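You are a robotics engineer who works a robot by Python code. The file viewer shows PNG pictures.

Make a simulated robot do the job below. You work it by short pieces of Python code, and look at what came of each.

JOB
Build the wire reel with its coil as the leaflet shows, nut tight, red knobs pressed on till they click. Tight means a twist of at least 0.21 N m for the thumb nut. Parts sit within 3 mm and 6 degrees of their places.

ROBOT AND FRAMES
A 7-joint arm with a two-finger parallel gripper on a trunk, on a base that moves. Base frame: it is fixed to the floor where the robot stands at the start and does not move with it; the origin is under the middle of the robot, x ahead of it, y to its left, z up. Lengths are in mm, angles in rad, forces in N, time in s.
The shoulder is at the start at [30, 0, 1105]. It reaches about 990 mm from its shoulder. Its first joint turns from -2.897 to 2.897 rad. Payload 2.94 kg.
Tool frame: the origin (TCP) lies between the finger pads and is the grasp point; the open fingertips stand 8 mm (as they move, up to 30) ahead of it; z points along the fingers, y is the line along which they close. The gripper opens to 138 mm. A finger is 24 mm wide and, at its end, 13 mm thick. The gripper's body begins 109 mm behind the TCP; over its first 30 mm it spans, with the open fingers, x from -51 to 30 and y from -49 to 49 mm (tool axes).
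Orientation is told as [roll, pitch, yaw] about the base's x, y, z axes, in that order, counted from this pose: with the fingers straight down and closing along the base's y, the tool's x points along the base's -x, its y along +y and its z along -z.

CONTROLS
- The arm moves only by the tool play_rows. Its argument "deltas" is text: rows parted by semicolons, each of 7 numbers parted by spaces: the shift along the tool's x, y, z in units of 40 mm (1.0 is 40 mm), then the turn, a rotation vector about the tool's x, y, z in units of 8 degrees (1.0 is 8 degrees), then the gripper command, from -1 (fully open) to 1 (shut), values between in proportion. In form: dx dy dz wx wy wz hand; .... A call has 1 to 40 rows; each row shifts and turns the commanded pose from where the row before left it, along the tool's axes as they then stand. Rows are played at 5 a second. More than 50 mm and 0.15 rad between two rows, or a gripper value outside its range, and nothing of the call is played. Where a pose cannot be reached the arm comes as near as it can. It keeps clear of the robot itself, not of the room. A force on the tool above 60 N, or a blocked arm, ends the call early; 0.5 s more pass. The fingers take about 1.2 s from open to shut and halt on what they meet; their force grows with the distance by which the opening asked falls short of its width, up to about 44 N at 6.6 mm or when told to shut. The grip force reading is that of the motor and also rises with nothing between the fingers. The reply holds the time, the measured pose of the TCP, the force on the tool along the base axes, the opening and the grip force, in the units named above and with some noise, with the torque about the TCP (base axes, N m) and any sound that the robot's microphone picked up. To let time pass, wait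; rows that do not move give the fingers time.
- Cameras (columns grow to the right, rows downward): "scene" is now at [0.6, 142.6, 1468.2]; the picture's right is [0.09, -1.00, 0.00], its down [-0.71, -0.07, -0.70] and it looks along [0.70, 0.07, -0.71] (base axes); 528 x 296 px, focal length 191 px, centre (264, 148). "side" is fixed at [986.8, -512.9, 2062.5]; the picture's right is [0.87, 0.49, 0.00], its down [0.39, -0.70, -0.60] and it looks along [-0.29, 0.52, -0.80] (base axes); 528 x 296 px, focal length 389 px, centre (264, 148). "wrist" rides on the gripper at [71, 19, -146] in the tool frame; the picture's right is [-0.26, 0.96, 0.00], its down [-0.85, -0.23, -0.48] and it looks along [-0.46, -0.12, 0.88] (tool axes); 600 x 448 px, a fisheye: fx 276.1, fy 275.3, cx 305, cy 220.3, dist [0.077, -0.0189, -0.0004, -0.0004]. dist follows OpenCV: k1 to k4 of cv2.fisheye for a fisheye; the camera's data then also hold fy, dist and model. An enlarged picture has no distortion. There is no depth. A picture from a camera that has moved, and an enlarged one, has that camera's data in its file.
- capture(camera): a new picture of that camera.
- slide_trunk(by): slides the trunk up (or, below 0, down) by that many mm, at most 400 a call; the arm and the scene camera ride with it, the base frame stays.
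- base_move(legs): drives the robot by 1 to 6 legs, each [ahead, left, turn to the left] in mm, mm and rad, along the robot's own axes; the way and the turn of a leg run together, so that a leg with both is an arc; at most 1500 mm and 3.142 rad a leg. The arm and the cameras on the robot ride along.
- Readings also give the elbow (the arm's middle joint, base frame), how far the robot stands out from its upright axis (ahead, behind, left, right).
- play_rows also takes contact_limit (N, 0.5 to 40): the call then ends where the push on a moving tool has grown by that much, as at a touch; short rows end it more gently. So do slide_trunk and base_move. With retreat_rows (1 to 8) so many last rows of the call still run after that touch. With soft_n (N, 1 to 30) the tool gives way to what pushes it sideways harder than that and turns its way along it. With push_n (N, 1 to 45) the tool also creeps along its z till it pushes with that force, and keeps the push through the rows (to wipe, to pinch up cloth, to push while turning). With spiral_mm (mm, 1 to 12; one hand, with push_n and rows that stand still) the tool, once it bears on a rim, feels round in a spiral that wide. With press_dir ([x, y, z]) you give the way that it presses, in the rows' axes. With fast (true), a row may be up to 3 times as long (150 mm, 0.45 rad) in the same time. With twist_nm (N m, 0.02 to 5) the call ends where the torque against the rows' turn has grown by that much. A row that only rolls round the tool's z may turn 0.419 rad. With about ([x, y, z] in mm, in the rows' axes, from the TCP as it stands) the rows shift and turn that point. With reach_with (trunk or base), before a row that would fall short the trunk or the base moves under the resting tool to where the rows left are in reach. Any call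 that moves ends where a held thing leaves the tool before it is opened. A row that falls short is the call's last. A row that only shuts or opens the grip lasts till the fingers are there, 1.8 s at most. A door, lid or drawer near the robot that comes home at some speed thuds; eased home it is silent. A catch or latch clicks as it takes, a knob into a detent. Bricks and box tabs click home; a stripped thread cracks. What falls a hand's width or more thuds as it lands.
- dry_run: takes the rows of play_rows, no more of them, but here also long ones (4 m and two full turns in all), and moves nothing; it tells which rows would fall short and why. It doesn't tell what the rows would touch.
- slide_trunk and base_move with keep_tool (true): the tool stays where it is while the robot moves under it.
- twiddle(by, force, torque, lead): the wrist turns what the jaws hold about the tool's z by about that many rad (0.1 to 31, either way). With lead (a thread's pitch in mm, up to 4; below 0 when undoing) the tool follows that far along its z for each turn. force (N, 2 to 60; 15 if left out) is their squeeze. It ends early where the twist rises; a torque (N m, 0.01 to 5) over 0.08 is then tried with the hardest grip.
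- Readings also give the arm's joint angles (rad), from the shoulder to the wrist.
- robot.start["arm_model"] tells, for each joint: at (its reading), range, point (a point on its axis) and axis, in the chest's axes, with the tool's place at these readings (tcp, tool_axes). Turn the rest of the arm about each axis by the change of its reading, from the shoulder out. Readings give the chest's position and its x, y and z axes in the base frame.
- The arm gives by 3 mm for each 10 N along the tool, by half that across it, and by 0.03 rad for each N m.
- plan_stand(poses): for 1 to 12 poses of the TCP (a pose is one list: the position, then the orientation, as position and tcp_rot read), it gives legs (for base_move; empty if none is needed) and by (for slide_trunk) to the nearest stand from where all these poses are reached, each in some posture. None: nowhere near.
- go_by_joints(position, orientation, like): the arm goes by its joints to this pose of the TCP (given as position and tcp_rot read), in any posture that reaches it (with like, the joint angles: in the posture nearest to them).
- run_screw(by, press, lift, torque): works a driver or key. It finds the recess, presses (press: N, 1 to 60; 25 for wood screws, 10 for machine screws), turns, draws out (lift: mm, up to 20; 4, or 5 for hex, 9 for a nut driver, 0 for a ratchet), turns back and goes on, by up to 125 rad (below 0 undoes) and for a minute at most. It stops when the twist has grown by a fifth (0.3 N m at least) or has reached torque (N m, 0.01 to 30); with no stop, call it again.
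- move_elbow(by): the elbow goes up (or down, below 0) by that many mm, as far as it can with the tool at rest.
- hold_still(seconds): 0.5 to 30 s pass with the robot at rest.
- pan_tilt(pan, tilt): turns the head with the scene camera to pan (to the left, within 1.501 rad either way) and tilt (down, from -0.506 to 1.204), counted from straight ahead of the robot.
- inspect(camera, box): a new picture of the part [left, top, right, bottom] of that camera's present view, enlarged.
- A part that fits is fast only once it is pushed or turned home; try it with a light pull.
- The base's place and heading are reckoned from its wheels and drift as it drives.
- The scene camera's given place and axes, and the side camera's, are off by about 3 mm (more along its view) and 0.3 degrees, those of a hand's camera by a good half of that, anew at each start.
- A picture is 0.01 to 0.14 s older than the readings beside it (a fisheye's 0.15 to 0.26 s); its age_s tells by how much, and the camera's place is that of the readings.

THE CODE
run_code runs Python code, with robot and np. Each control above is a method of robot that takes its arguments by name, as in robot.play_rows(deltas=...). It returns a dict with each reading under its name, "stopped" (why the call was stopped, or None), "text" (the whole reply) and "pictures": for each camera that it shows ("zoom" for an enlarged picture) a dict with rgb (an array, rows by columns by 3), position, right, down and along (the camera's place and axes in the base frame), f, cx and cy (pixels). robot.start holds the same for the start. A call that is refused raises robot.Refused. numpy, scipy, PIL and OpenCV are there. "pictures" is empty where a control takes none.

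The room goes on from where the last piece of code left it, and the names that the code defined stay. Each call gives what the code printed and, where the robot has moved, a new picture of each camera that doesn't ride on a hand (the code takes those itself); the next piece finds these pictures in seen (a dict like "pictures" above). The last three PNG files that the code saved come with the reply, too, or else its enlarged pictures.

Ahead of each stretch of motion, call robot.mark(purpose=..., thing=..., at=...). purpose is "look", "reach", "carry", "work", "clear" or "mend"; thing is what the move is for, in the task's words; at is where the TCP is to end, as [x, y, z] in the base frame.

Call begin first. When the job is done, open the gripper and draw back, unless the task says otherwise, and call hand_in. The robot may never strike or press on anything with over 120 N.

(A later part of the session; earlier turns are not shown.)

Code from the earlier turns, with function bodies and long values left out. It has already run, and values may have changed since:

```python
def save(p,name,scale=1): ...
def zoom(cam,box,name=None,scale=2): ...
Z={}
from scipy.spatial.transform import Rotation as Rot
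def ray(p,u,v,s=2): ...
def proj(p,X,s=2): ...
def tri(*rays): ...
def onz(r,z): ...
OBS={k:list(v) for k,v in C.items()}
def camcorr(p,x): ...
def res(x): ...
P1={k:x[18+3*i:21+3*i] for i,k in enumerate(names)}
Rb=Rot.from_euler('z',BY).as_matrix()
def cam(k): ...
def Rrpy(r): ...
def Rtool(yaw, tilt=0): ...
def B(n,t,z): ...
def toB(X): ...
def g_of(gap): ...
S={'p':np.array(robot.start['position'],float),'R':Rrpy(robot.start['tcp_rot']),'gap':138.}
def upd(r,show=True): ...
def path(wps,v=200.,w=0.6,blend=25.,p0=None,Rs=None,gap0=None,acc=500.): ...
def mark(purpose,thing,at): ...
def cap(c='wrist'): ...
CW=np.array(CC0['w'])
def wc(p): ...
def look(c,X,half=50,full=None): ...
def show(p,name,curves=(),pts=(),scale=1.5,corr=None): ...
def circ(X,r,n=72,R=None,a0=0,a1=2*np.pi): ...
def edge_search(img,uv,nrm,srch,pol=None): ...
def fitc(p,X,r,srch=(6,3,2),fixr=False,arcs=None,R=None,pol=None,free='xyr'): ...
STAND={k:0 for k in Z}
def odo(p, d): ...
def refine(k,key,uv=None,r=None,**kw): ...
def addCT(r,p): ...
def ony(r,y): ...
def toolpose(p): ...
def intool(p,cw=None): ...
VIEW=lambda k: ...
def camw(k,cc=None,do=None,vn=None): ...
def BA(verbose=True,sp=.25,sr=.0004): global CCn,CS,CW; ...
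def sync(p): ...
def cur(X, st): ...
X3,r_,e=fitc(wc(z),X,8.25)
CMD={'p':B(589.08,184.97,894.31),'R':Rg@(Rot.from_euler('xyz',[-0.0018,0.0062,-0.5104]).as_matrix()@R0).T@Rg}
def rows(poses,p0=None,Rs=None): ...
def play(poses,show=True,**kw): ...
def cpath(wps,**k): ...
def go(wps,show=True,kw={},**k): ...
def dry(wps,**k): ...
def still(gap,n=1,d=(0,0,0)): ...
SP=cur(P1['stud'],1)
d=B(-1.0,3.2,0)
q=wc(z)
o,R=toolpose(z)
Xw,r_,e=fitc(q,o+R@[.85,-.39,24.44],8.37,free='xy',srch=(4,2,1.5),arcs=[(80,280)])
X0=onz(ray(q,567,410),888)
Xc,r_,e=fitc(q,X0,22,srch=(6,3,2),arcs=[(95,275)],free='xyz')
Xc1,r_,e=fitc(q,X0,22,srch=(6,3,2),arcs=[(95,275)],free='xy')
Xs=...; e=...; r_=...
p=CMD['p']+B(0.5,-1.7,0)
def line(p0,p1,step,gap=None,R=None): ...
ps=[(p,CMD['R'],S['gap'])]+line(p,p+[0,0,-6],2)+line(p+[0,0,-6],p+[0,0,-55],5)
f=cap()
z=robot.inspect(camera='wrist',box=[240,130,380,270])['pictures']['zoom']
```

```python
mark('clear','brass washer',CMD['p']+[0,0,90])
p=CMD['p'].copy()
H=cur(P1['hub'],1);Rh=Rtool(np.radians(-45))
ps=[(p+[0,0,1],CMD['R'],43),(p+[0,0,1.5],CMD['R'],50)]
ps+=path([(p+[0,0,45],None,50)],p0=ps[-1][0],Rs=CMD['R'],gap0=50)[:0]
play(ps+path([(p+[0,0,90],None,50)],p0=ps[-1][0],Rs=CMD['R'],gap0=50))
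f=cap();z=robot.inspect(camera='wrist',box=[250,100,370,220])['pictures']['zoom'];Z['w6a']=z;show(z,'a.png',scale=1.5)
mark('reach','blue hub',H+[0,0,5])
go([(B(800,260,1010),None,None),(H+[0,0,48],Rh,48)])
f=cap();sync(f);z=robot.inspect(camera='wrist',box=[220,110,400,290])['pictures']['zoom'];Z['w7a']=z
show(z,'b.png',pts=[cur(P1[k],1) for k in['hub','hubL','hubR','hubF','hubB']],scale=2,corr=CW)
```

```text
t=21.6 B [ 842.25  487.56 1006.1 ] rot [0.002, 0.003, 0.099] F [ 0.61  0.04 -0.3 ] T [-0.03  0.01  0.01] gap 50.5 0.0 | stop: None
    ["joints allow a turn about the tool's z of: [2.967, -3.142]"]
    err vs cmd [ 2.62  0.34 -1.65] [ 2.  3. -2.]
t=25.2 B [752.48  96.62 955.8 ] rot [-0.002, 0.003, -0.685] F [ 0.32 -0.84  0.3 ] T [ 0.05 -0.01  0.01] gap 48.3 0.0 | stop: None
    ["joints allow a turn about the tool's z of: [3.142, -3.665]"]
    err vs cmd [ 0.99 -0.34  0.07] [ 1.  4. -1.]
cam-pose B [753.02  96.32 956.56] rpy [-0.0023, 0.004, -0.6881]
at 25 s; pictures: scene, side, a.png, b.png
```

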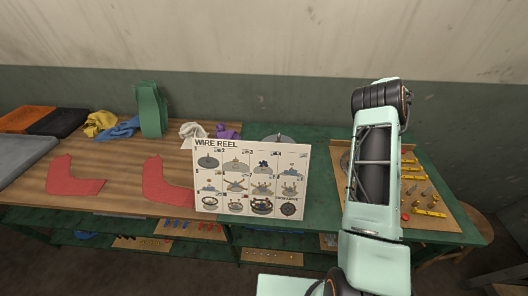

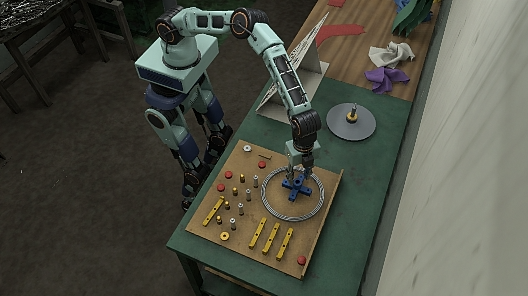

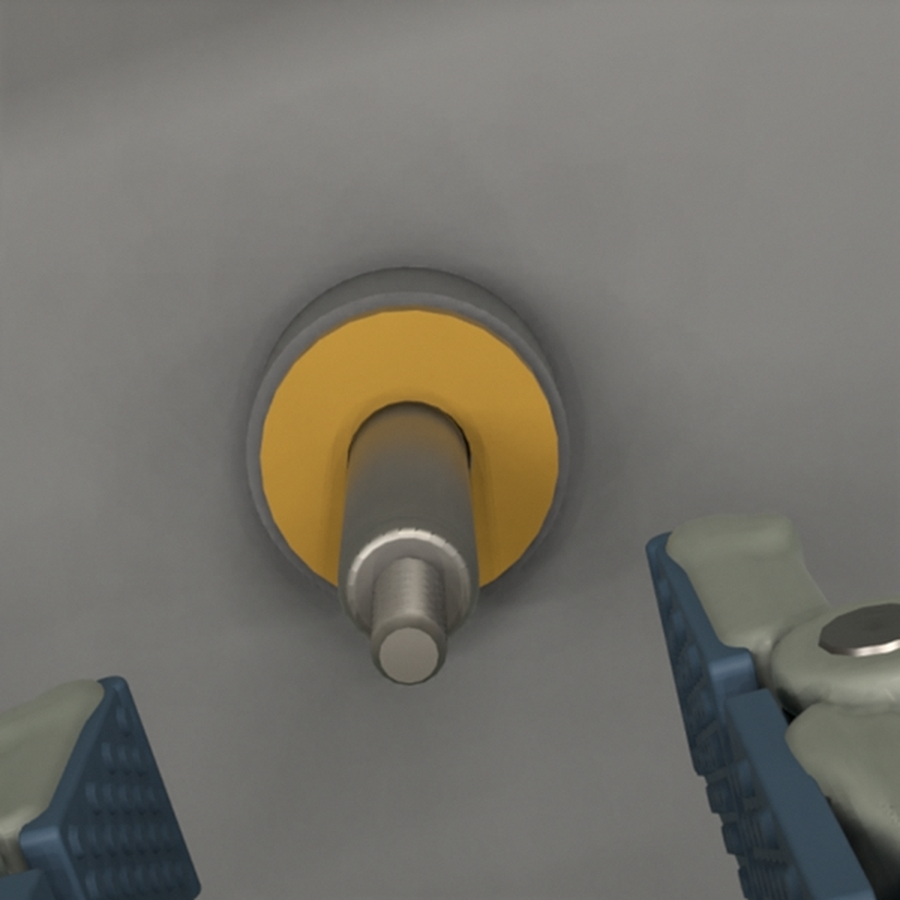

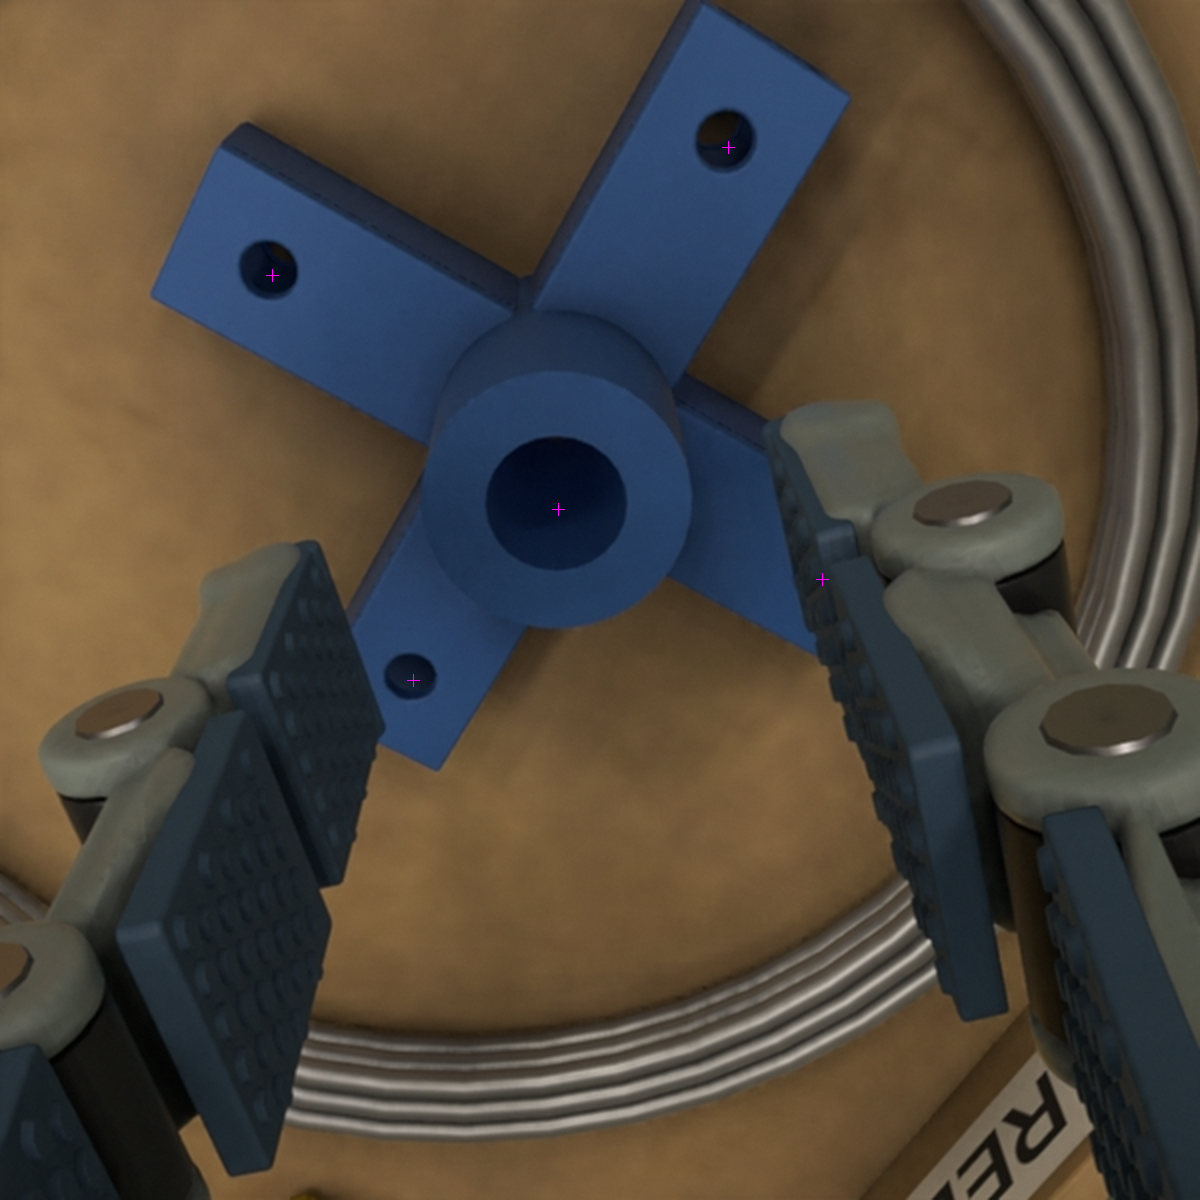

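```python
STAND.update({'w6a':1,'w7a':1})
for k,uv in {'hub':(556,503),'hubF':(268,270),'hubL':(726,141),'hubR':(410,676)}.items(): OBS[k].append(refine(k,'w7a',uv,srch=(3,2))[0])
q=camw('w6a')
Xs,r_,e=fitc(q,onz(ray(q,408/.75,654/.75),962),3,srch=(3,2));OBS['stud'].append(('w6a',*proj(q,Xs)[0]));print(r_,e)
Xc,r_,e=fitc(q,onz(ray(q,408/.75,452/.75),887.5),22,srch=(3,2),arcs=[(60,300)]);OBS['collar'].append(('w6a',*proj(q,Xc)[0]));print(r_,e)
BA(verbose=['hub','hubF','bwash','swash','nut','stud','collar','a1i'],sp=.5,sr=.001)
print(toB(cur(P1['hub'],1)),toB(cur(P1['collar'],1)))
```

```text
2.9996931979322214 0.09975878502372956
22.187994825498574 0.11622314146326608
rms 0.6205235757536466 finger [11.7   0.27 28.67] cam in tool [  70.69   18.36 -143.65]
s [-1.1  -0.44 -3.44] [ 0.08  0.03 -0.14] sd [1.32 1.33 0.92] [0.05 0.06 0.06]
c [1.64 5.53 1.51] [ 0.1  -0.06  0.16] sd [0.85 0.76 0.87] [0.04 0.07 0.06]
w [-0.16 -0.89  2.41] [ 0.2   0.07 -0.06] sd [0.18 0.21 0.73] [0.05 0.04 0.05]
stand 1 [-2.04 -2.34] 0.007758947987481062 [0.81 0.83]
w0 [0.19 0.09 0.11] [ 0.79 -0.69 -0.32] | w1 [ 0.87  0.1  -0.16] [-1.37  1.26  1.  ] | w2 [-0.5   0.3  -0.75] [ 2.46 -0.15 -0.62] | w3 [-0.2   0.05  0.  ] [-0.03 -0.14 -0.01] | w4 [ 0.1  -0.33  0.04] [ 0.73 -1.29 -1.23] | w5 [-0.34  0.99  0.08] [-0.6  -0.1   0.05] | w6 [ 0.1  -0.59  0.38] [-0.96  0.77  0.36] | w7 [0.16 0.02 0.3 ] [-0.09  0.93  0.31] | 
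c_arms 6 [-0.  0.] 0.2 | c_hub 4 [ 0.1 -0.1] 0.3 | c_nut 11 [0.4 0.3] 2.3 | c_wash 2 [-0.1  0.1] 0.1 | s_arms 6 [0.  0.1] 0.2 | s_base 2 [ 0.4 -0.1] 0.9 | s_hub 5 [-0.  -0.1] 0.4 | s_nut 5 [ 0.  -0.1] 0.7 | s_pins 6 [-0.1  0.2] 0.5 | s_wash 2 [0.1 0. ] 0.2 | w0a 14 [0.4 0.3] 2.4 | w0b 5 [-0.1 -0.1] 0.4 | w1a 2 [ 0.1 -0.1] 0.3 | w1b 8 [ 0.  -0.4] 1.8 | w1c 5 [-0.1 -0. ] 0.3 | w1d 2 [0.5 0.4] 1.1 | w2a 1 [0.1 0.1] 0.1 | w2b 1 [-0.2  0.1] 0.2 | w2c 5 [ 0. -0.] 0.3 | w2d 6 [0.1 0.1] 0.7 | w3a 1 [-0.  0.] 0.0 | w4a 1 [-0.  -0.1] 0.1 | w4b 5 [0. 0.] 0.3 | w5a 2 [-0.1  0. ] 0.1 | w6a 2 [-0.3 -0.9] 2.1 | w7a 4 [-0.  0.] 0.6 | 
swash [511.98 183.44 869.93] [0.83 0.73 0.77]
bwash [586.98 183.41 870.97] [0.85 0.76 0.77]
hub [748.8   95.91 909.12] [0.82 0.84 0.73]
hubF [706.77  95.96 880.38] [0.81 0.81 0.73]
nut [ 598.7  -173.47  873.8 ] [0.7  0.76 0.75]
a1i [692.91 -82.58 872.75] [0.74 0.81 0.75]
stud [837.63 484.55 963.84] [1.15 0.91 0.8 ]
collar [837.59 484.54 889.08] [1.15 0.91 0.82]
[751.05  98.02 909.12] [839.89 486.64 889.08]
at 25 s; pictures: none, as the robot has not moved
```

```python
BIAS=B(0.9,-0.3,0)
H=cur(P1['hub'],1)
tgt=np.array([H[0],H[1],914.5])-BIAS
mark('reach','blue hub',tgt)
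ps=cpath([(tgt,Rh,44)],v=120)
ps+=[(tgt,Rh,g) for g in(36,30,25,25)]
play(ps)
f=cap();sync(f);z=robot.inspect(camera='wrist',box=[215,110,395,290])['pictures']['zoom'];Z['w8a']=z
q=wc(z);o,R=toolpose(z)
HT={}
for k,r in [('hub',8.3),('hubF',3.6),('hubL',3.6)]:
    X,r_,e=fitc(q,cur(P1[k],1),r,srch=(8,4,2));HT[k]=R.T@(X-o);print(k,toB(X),r_,e,HT[k])
X,r_,e=fitc(q,o+R@HT['hub'],16,free='xyz',srch=(3,2),arcs=[(60,200),(-100,10)]);print(toB(X),e,R.T@(X-o))
show(q,'a.png',[circ(o+R@HT['hub'],8.3),circ(X,16),circ(o+R@HT['hubF'],3.6),circ(o+R@HT['hubL'],3.6)],scale=2)
```

```text
t=27.9 B [749.68  98.81 914.5 ] rot [-0.003, 0.003, -0.685] F [ 0.37 -1.34  0.1 ] T [ 0.11 -0.    0.  ] gap 31.9 42.4 | stop: None
    ['mean force: [-0.18, -0.03, 0.09]', "joints allow a turn about the tool's z of: [3.142, -3.665]"]
    err vs cmd [-0.46  0.49  0.  ] [ 0.  4. -1.]
cam-pose B [750.41  98.31 914.67] rpy [-0.0034, 0.0042, -0.6875]
hub [750.19  98.52 909.12] 8.29335471288052 0.06457406566754331 [0.28 0.02 5.55]
hubF [708.16  98.56 880.38] 3.694513567038775 0.08996034494976146 [ 29.81 -29.67  34.51]
hubL [750.21 140.37 880.45] 3.6959545851568896 0.06324922040974568 [29.84 29.62 34.25]
[750.34  98.2  908.32] 0.11542072539603936 [-0.05 -0.1   6.35]
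at 28 s; pictures: scene, side, a.png
```

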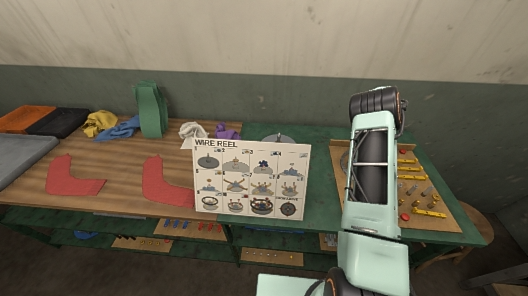

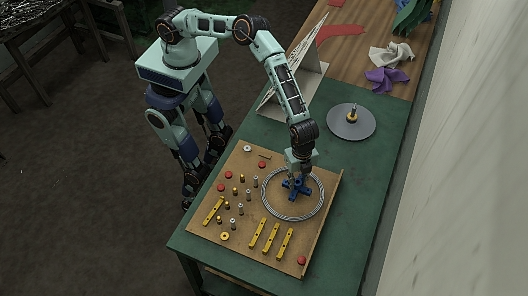

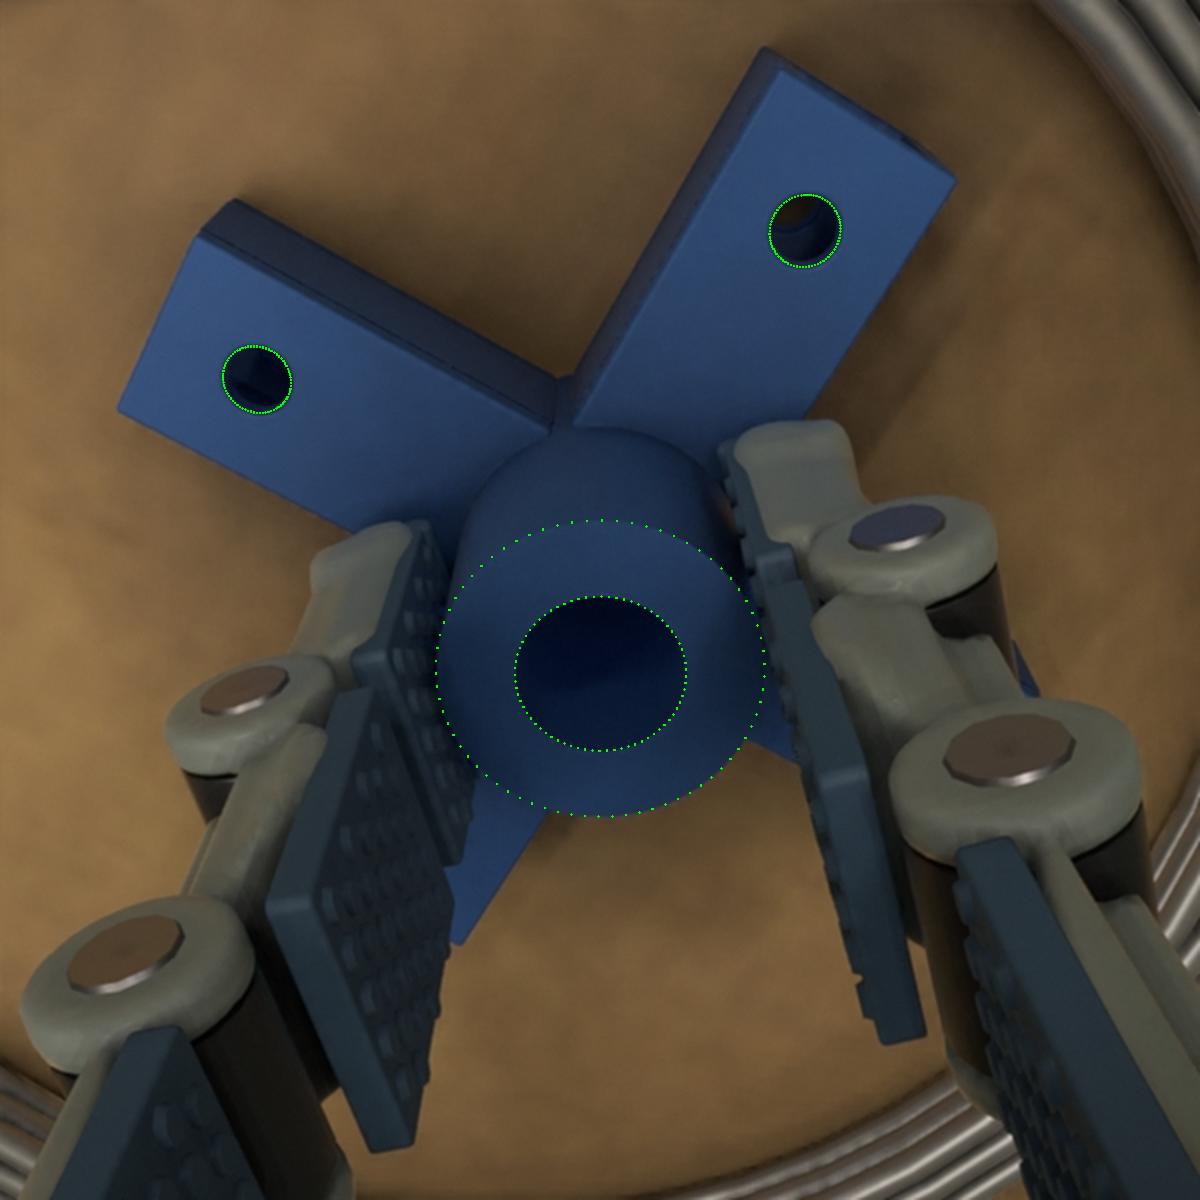

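```python
SPN=cur(P1['collar'],1); Rp=Rtool(np.radians(27))
def at(z,X=None): 
    X=SPN if X is None else X
    return np.array([X[0],X[1],z])
mark('carry','blue hub',at(951))
p=CMD['p'].copy()
ps=cpath([(p+[0,0,75],None,None),(B(810,330,1040),Rtool(0),None),(at(1038)-BIAS,Rp,None)])
ps+=path([(at(1009)-BIAS,Rp,None)],p0=ps[-1][0],Rs=Rp,v=60)
print(len(ps),robot.dry_run(deltas=rows(ps))['text'])
play(ps)
f=cap();sync(f);z=robot.inspect(camera='wrist',box=[215,100,395,280])['pictures']['zoom'];Z['w9a']=z
q=wc(z);o,R=toolpose(z)
for k,r in [('hub',8.3),('hubF',3.6),('hubL',3.6)]:
    X,r_,e=fitc(q,o+R@HT[k],r,R=R,srch=(4,2));print(k,toB(X),r_,e,R.T@(X-o))
Xw,r_,e=fitc(q,at(893.1),20,srch=(8,4,2),arcs=[(140,290)],free='xy');print('washer',toB(Xw),e)
show(q,'a.png',[circ(Xw,20),circ(Xw-[0,0,4],22)],scale=2)
show(look('side',at(950),44),'b.png',scale=2)
```

```text
19 every row is in reach
t=32.2 B [ 841.9   486.09 1008.4 ] rot [0.006, 0.001, 0.57] F [-0.49  0.15 -2.3 ] T [ 0.02 -0.    0.02] gap 31.9 42.5 | stop: None
    ["joints allow a turn about the tool's z of: [3.491, -2.793]"]
    err vs cmd [ 2.91 -0.85 -0.6 ] [ 5.  4. -2.]
cam-pose B [ 841.38  485.94 1008.18] rpy [0.0033, 0.0023, 0.5689]
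hub [ 841.14  485.88 1002.63] 8.298649742156023 0.041948606136280424 [0.23 0.05 5.55]
hubF [828.06 446.13 973.64] 3.659107162151426 0.20637537002231446 [ 29.76 -29.63  34.51]
hubL [801.21 499.15 974.1 ] 3.6545742161111736 0.13137056467259894 [29.82 29.8  34.25]
washer [838.9  486.99 893.1 ] 0.09375320599069759
at 32 s; pictures: scene, side, a.png, b.png
```

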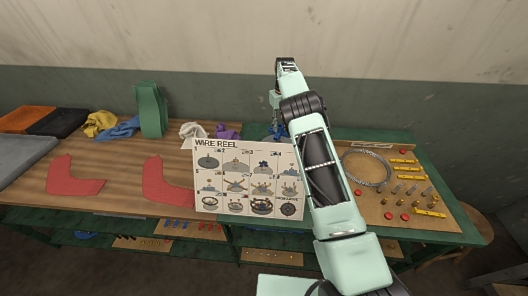

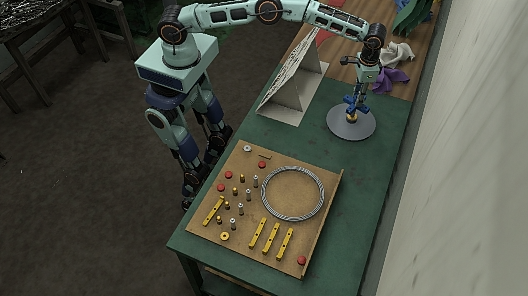

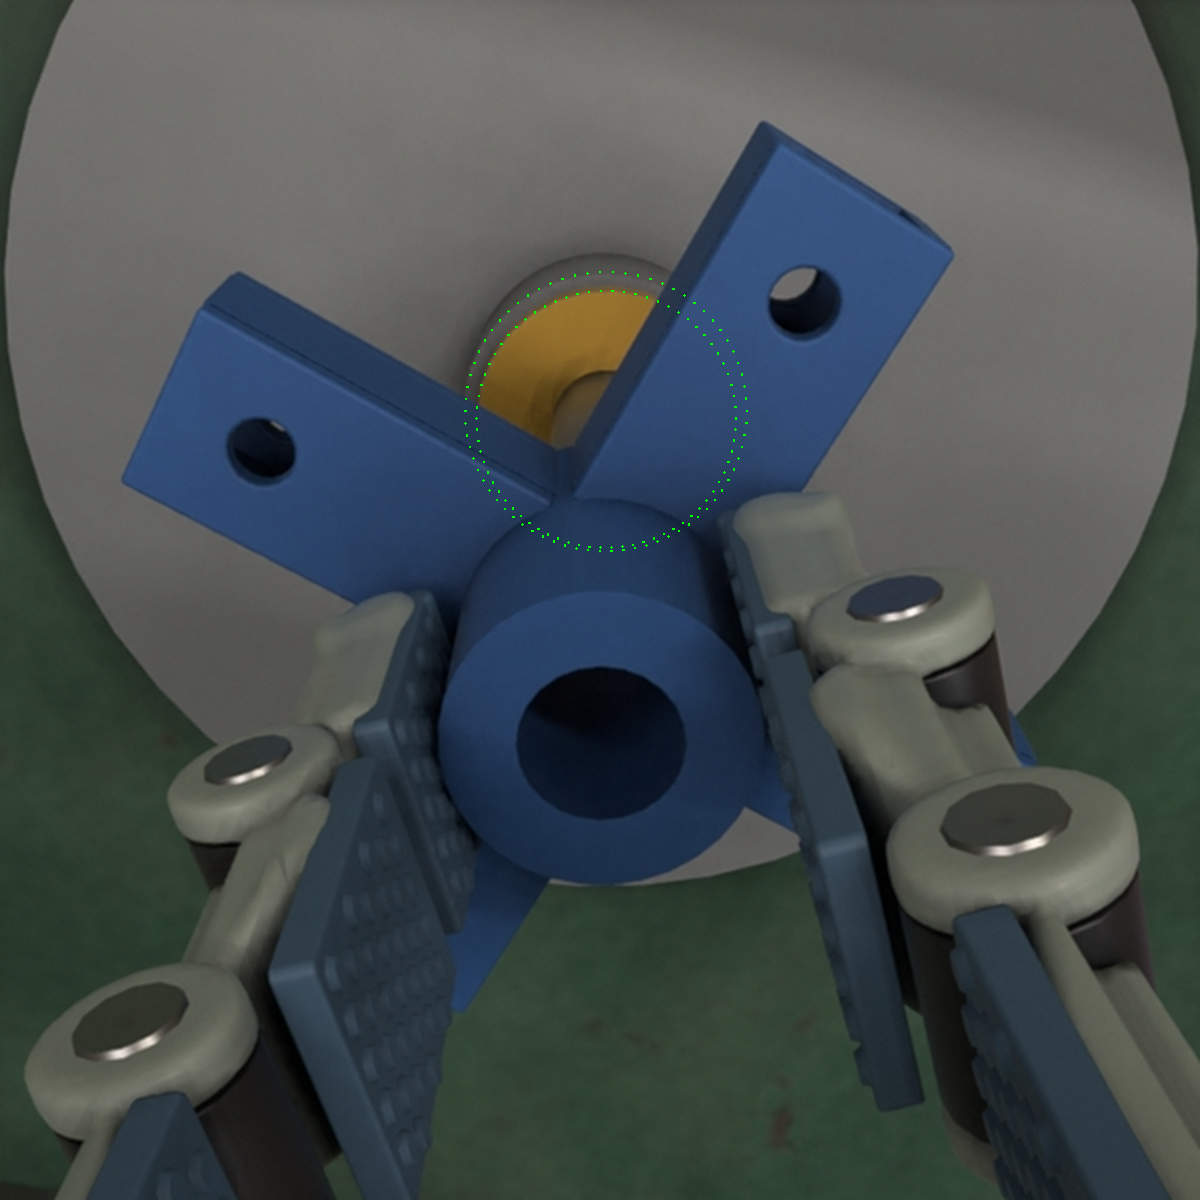

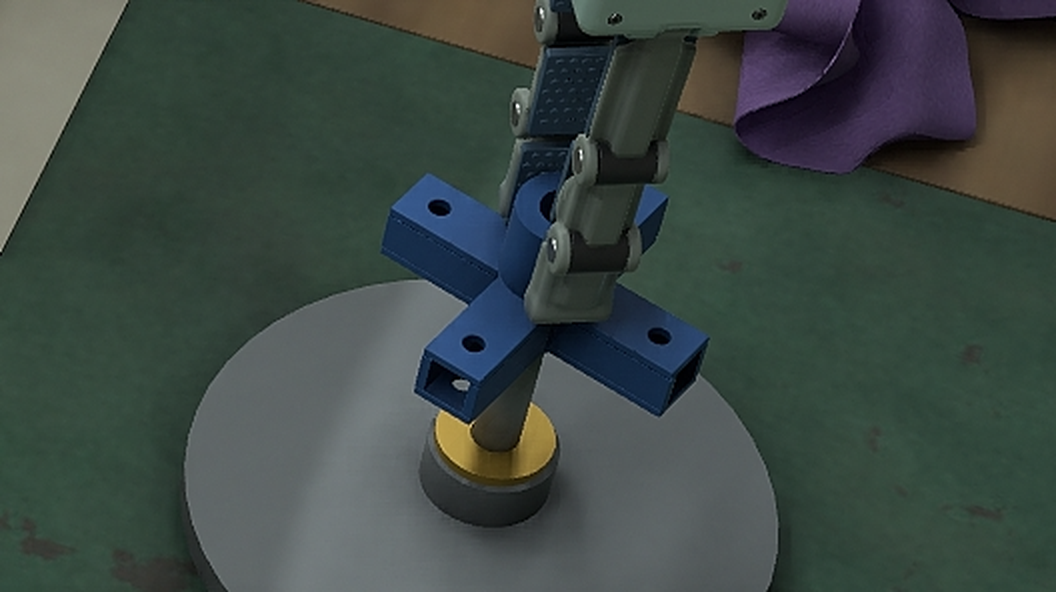

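```python
p=CMD['p']+B(-1.5,0.7,-1)
ps=[(p,CMD['R'],S['gap'])]+line(p,p+[0,0,-9],2)+line(p+[0,0,-9],p+[0,0,-58],5)
r=play(ps,contact_limit=9)
f=cap();sync(f);z=robot.inspect(camera='wrist',box=[260,150,350,240])['pictures']['zoom'];Z['w10a']=z;show(z,'a.png',scale=2)
show(look('side',at(920),44),'b.png',scale=2)
```

```text
t=35.7 B [839.46 487.74 949.1 ] rot [0.001, 0.003, 0.566] F [ 0.33 -1.74 -1.  ] T [-0.13  0.   -0.01] gap 31.9 42.7 | stop: None
    ["joints allow a turn about the tool's z of: [3.491, -2.793]"]
    err vs cmd [ 1.96  0.1  -0.9 ] [-0.  3. -6.]
cam-pose B [839.92 487.67 949.26] rpy [-0.0003, 0.0035, 0.5674]
at 36 s; pictures: scene, side, a.png, b.png
```

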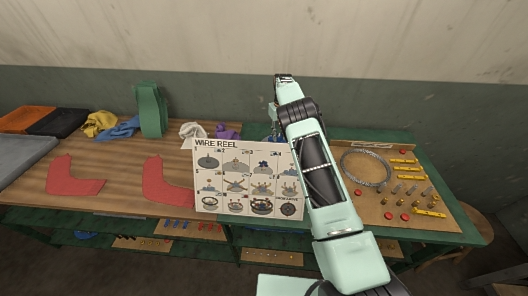

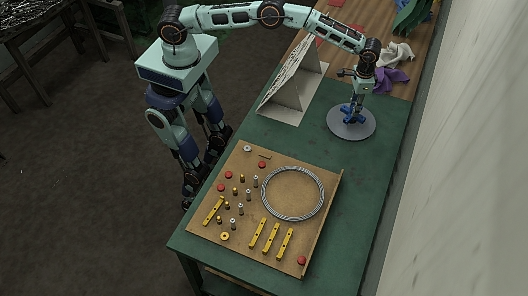

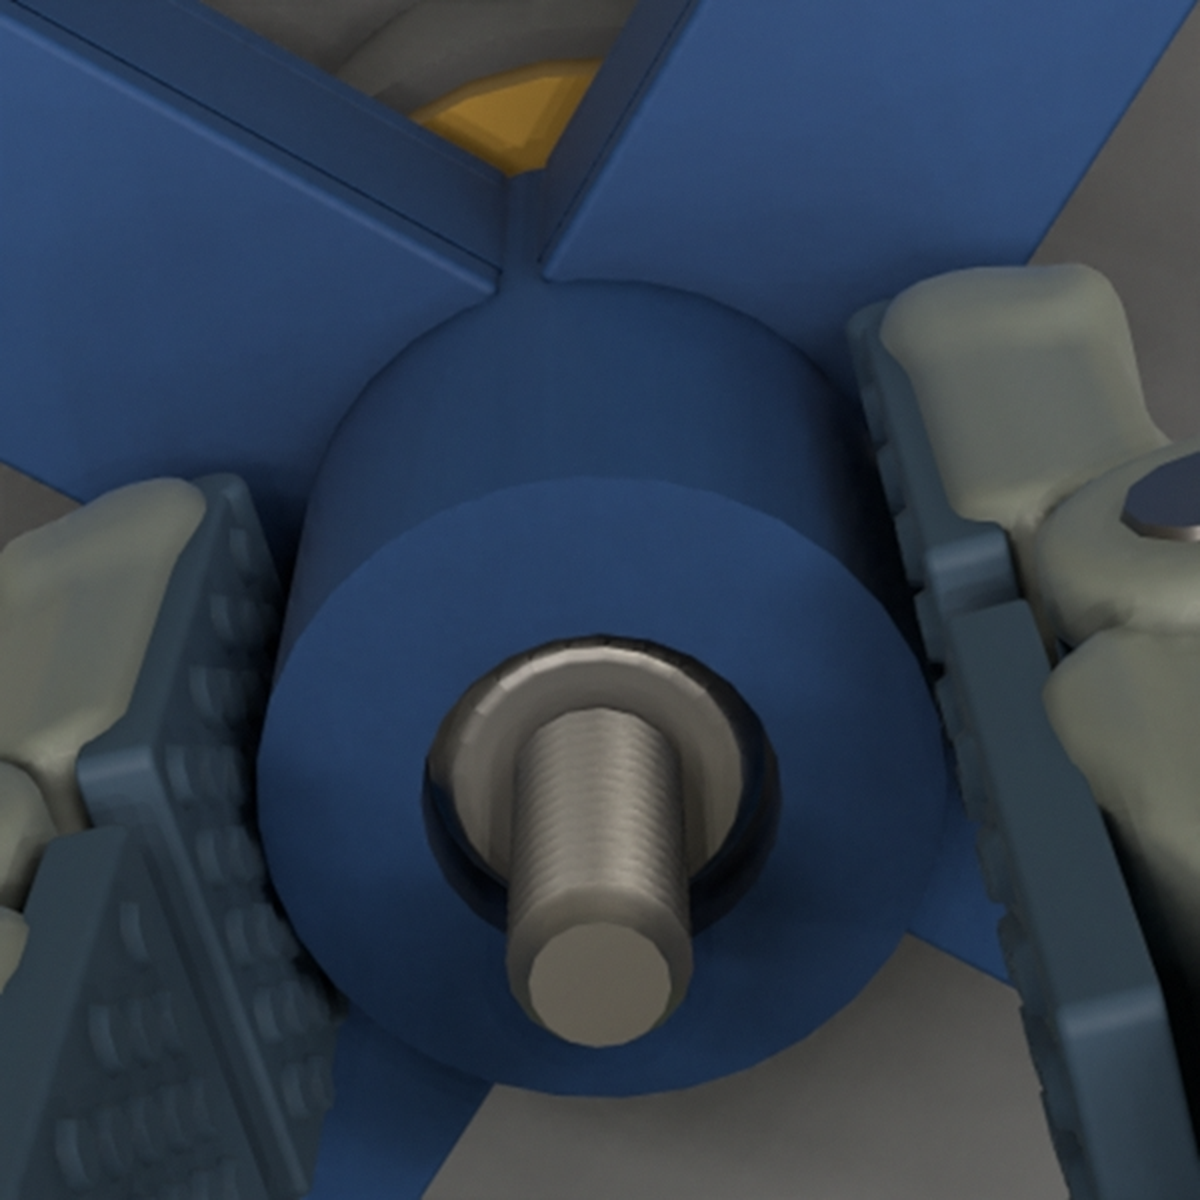

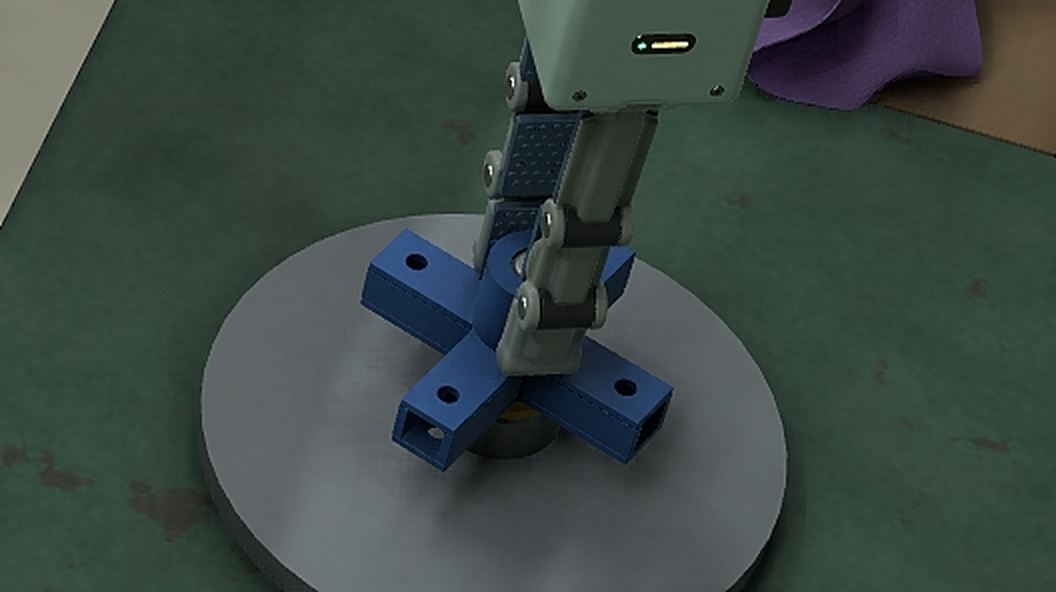

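```python
p=CMD['p'].copy()
r=play(line(p,p+[0,0,-3.5],1.2),contact_limit=4)
f=cap();sync(f);z=robot.inspect(camera='wrist',box=[260,150,350,240])['pictures']['zoom'];Z['w11a']=z
q=wc(z);o,R=toolpose(z)
Xh,r_,e=fitc(q,o+R@HT['hub'],16,srch=(3,2),free='xy',arcs=[(130,290),(-20,70)]);print(toB(Xh),e)
Xs,r_,e=fitc(q,Xh+[0,0,20],3,srch=(8,4,2),free='xy');print(toB(Xs),e)
for dz in(19,20,21): print(dz,toB(onz(ray(q,*proj(q,Xs)[0]),Xh[2]+dz)-Xh))
show(q,'a.png',[circ(Xh,16),circ(Xh,4),circ(Xh,6.8),circ(Xs,3)],scale=2)
```

```text
t=37.0 B [839.35 487.66 949.1 ] rot [0.003, 0.002, 0.568] F [ 0.95 -1.5   0.6 ] T [-0.05 -0.04 -0.01] gap 31.9 42.3 | stop: stopped in row 3: the force on the tool changed by as much as was asked; the commanded pose now lies on the row's line, as far along as the tool got
    ["joints allow a turn about the tool's z of: [3.491, -2.793]", "stopped in row 3: the force on the tool changed by as much as was asked; the commanded pose now lies on the row's line, as far along as the tool got"]
    err vs cmd [1.85 0.01 2.6 ] [ 2.  3. -4.]
cam-pose B [839.87 487.54 949.23] rpy [0.0007, 0.0021, 0.568]
[839.64 487.41 943.68] 0.5449734704778739
[840.06 487.28 963.68] 0.24918077372237224
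19 [ 0.98 -0.   19.  ]
20 [ 0.42 -0.12 20.  ]
21 [-0.13 -0.24 21.  ]
at 37 s; pictures: scene, side, a.png
```

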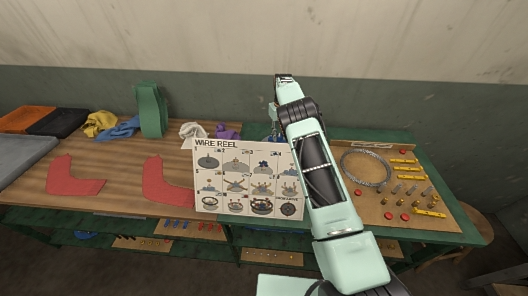

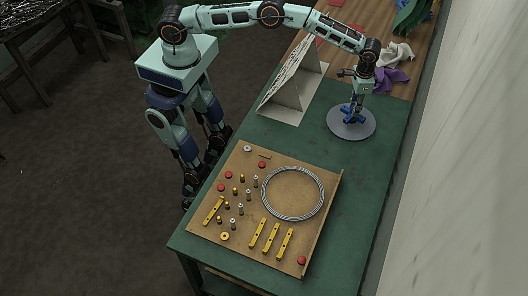

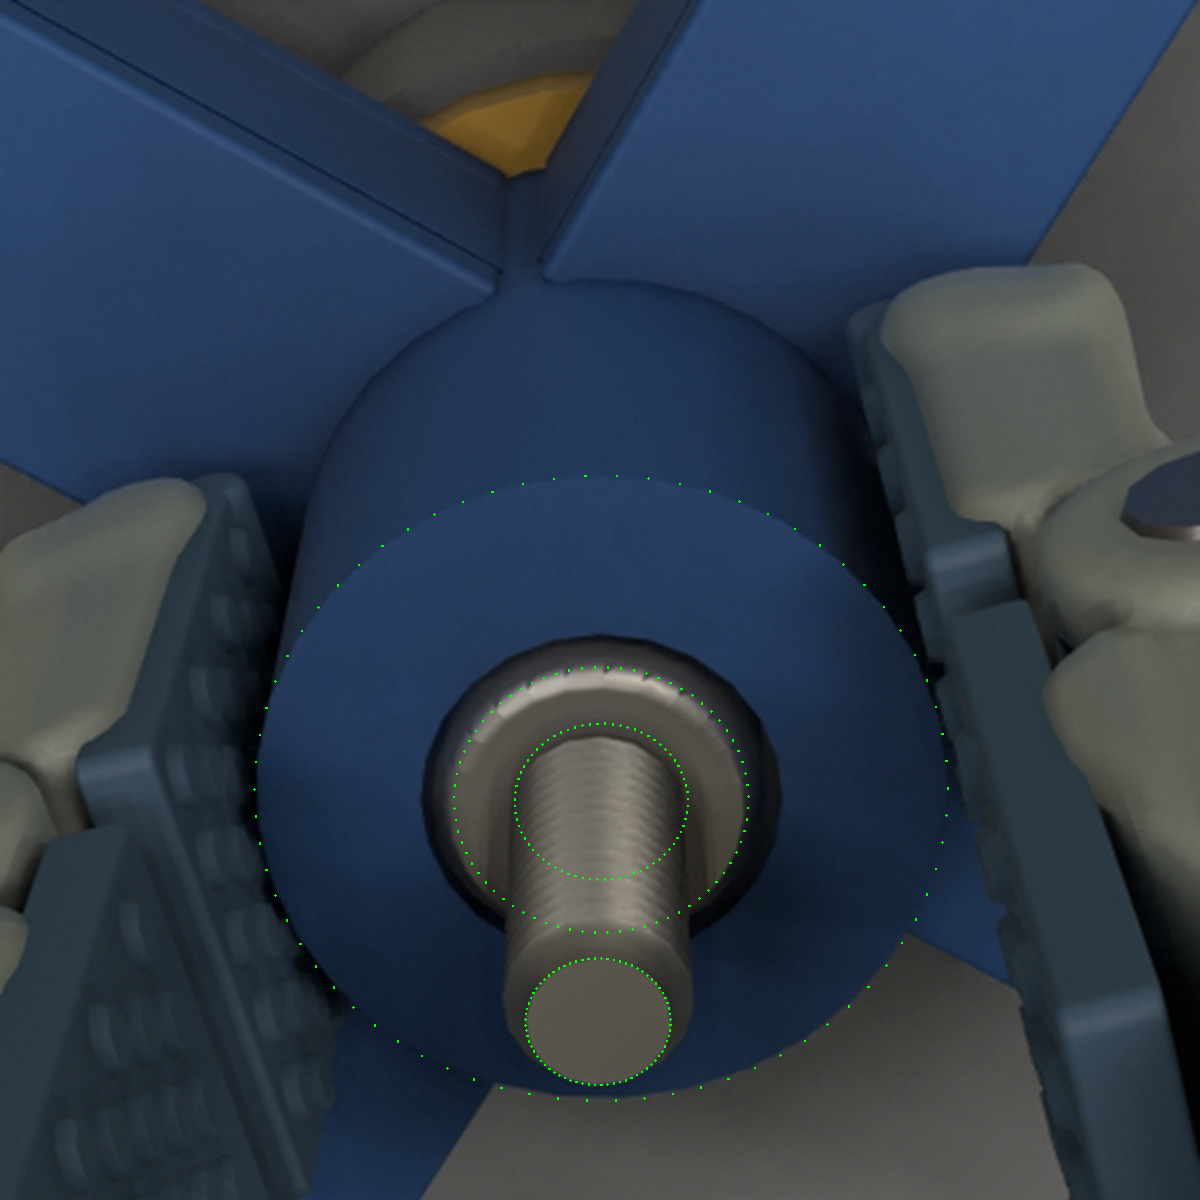

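```python
import re
def play(poses,show=True,**kw):
    assert len(poses)<=40,len(poses)
    prev=(CMD['p'].copy(),CMD['R'].copy())
    r=robot.play_rows(deltas=rows(poses),**kw);S['gap']=poses[-1][2]
    upd(r,False);CMD['p'],CMD['R']=poses[-1][0].copy(),poses[-1][1].copy()
    m=re.search(r'in row (\d+)',r['stopped'] or '')
    if m and not kw.get('retreat_rows'):
        i=int(m.group(1))-1;a=prev[0] if i==0 else poses[i-1][0];b=poses[i][0];u=b-a
        CMD['R']=poses[i][1].copy();S['gap']=poses[i][2]
        CMD['p']=a+u*((S['p']-a)@u)/(u@u) if u@u>1e-6 else b.copy()
    if show:
        print('t=%.1f'%r['clock'],'B',toB(S['p']),'F',toB(r['contact_force']),'T',toB(r['torque']),'gap',r['finger_gap'],r['grasp_force'],'err',toB(S['p']-CMD['p']),np.round(Rb.T@Rot.from_matrix(S['R']@CMD['R'].T).as_rotvec()*1000,0))
        extra=[l for l in r['text'].split('\n') if not l.startswith(('clock','position','tcp_rot','contact_force','torque:','finger_gap','grasp_force','joint angles','elbow','trunk travel','robot x','stands out','chest','head pan','joints allow'))]
        if extra: print('    ',extra)
    return r
def rest(ps,n=1): return ps+[ps[-1]]*n
def then(ps,wps,**k): return ps+path(wps,p0=ps[-1][0],Rs=ps[-1][1],gap0=ps[-1][2],**k)
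CMD['p'][2]=949.1
p=CMD['p'].copy()
mark('clear','blue hub',p+[0,0,55])
ps=[(p,CMD['R'],34),(p,CMD['R'],42)]
ps=then(ps,[(p+[0,0,55],None,44)])
play(ps)
SW=cur(P1['swash'],1);Rw=Rtool(np.radians(-8))
mark('reach','steel washer',at(896,SW))
ps=cpath([(B(790,270,1005),Rtool(np.radians(5)),None),(B(560,190,975),Rw,None),(at(930,SW)-BIAS,Rw,42)])
play(rest(ps))
f=cap();sync(f);z=robot.inspect(camera='wrist',box=[250,130,370,250])['pictures']['zoom'];Z['w12a']=z;q=wc(z);o,R=toolpose(z)
X,r_,e=fitc(q,SW,4.3,srch=(12,6,2));print(toB(X),r_,e)
X2,r_,e=fitc(q,X,14,srch=(4,2),free='xyz');print(toB(X2),e,toB(SW))
show(q,'a.png',[circ(X,4.3),circ(X2,14)],scale=1.5)
Z['s12']=look('side',at(920),44);show(Z['s12'],'b.png',scale=2)
```

```text
t=39.4 B [ 837.39  486.24 1001.7 ] F [-0.34 -0.37  0.  ] T [0.01 0.03 0.01] gap 43.5 0.0 err [-0.1 -1.4 -2.4] [ 3.  1. -4.]
t=42.9 B [514.77 184.94 931.5 ] F [-0.51  0.96 -0.4 ] T [0.   0.   0.01] gap 42.9 0.2 err [ 1.43 -0.95  1.5 ] [6. 0. 2.]
cam-pose B [514.3  184.88 929.84] rpy [0.0004, 0.0021, -0.0378]
[512.97 185.57 869.93] 4.622788782185278 0.7945584670561998
[512.42 185.84 871.38] 0.9865504835519122 [514.24 185.59 869.93]
at 43 s; pictures: scene, side, a.png, b.png
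```

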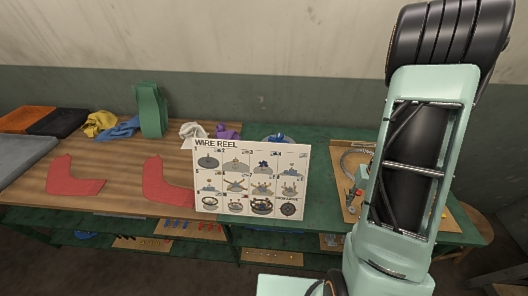

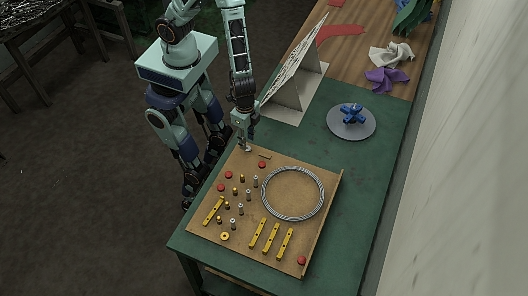

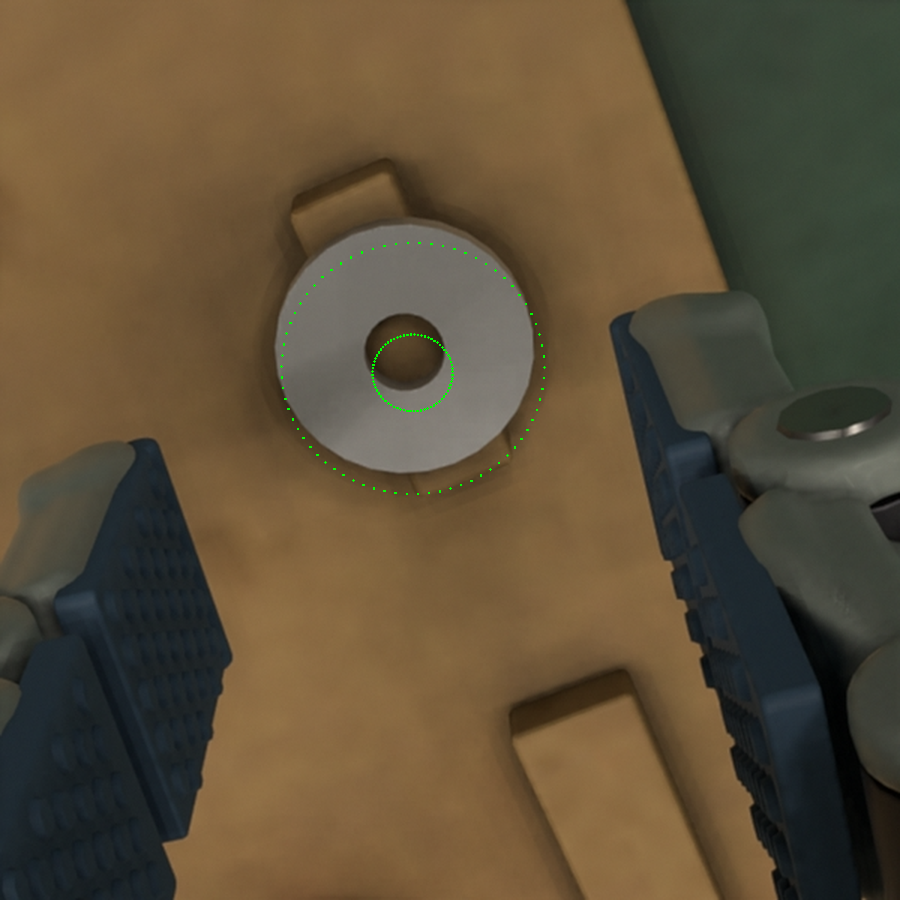

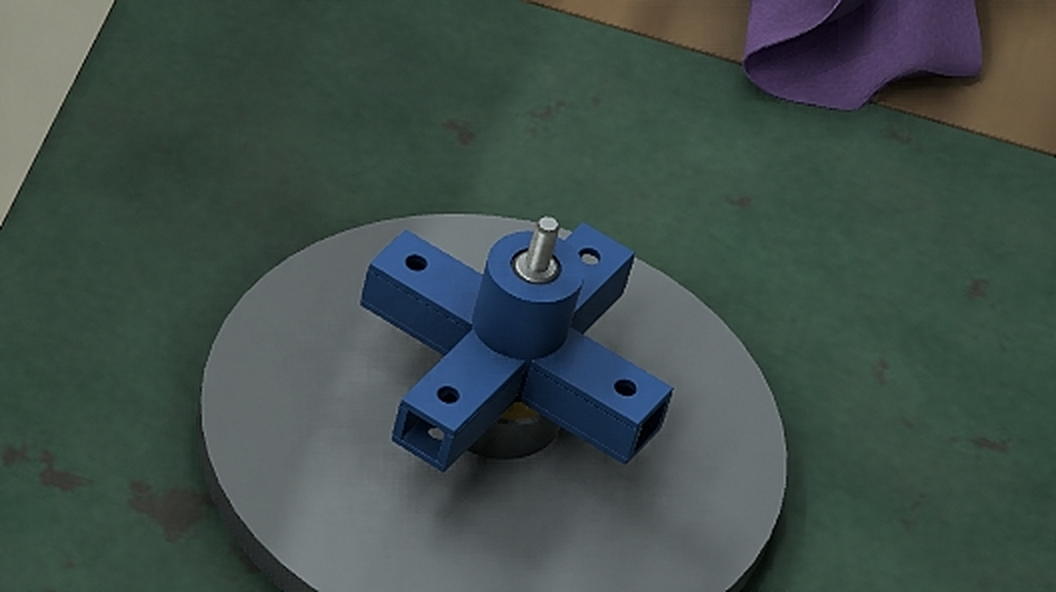

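```python
print(len(ps))
def meas_sw(q,X0):
    X,r_,e=fitc(q,X0,4.3,srch=(6,3,2));print(toB(X),r_,e)
    X2,r_,e=fitc(q,X,14,srch=(4,2),free='xyz');print(toB(X2),e);return X,X2
meas_sw(q,onz(ray(q,405,352,1.5),869.9))
r=upd(robot.hold_still(seconds=0.5))
f=cap();sync(f);z=robot.inspect(camera='wrist',box=[250,130,370,250])['pictures']['zoom'];Z['w12a']=z;q=wc(z);o,R=toolpose(z)
X,r_,e=fitc(q,SW,4.3,srch=(12,6,2));print(toB(X),r_,e)
show(q,'a.png',[circ(X,4.3),circ(X,14)],scale=1.5)
```

```text
16
[510.46 185.67 869.9 ] 4.278460582854146 0.051183690976195864
[511.42 185.26 866.79] 0.13147087315556819
t=43.4 B [514.87 184.93 931.5 ] rot [0.006, 0.003, -0.037] F [-0.25 -0.48  0.2 ] T [-0.01  0.01 -0.01] gap 42.6 0.0 | stop: None
    ['mean force: [-0.17, 0.03, 0.05]']
cam-pose B [514.34 184.9  929.93] rpy [0.0, 0.0038, -0.0383]
[513.25 185.5  869.93] 4.322551035698918 0.0460803522295062
at 43 s; pictures: scene, side, a.png
```

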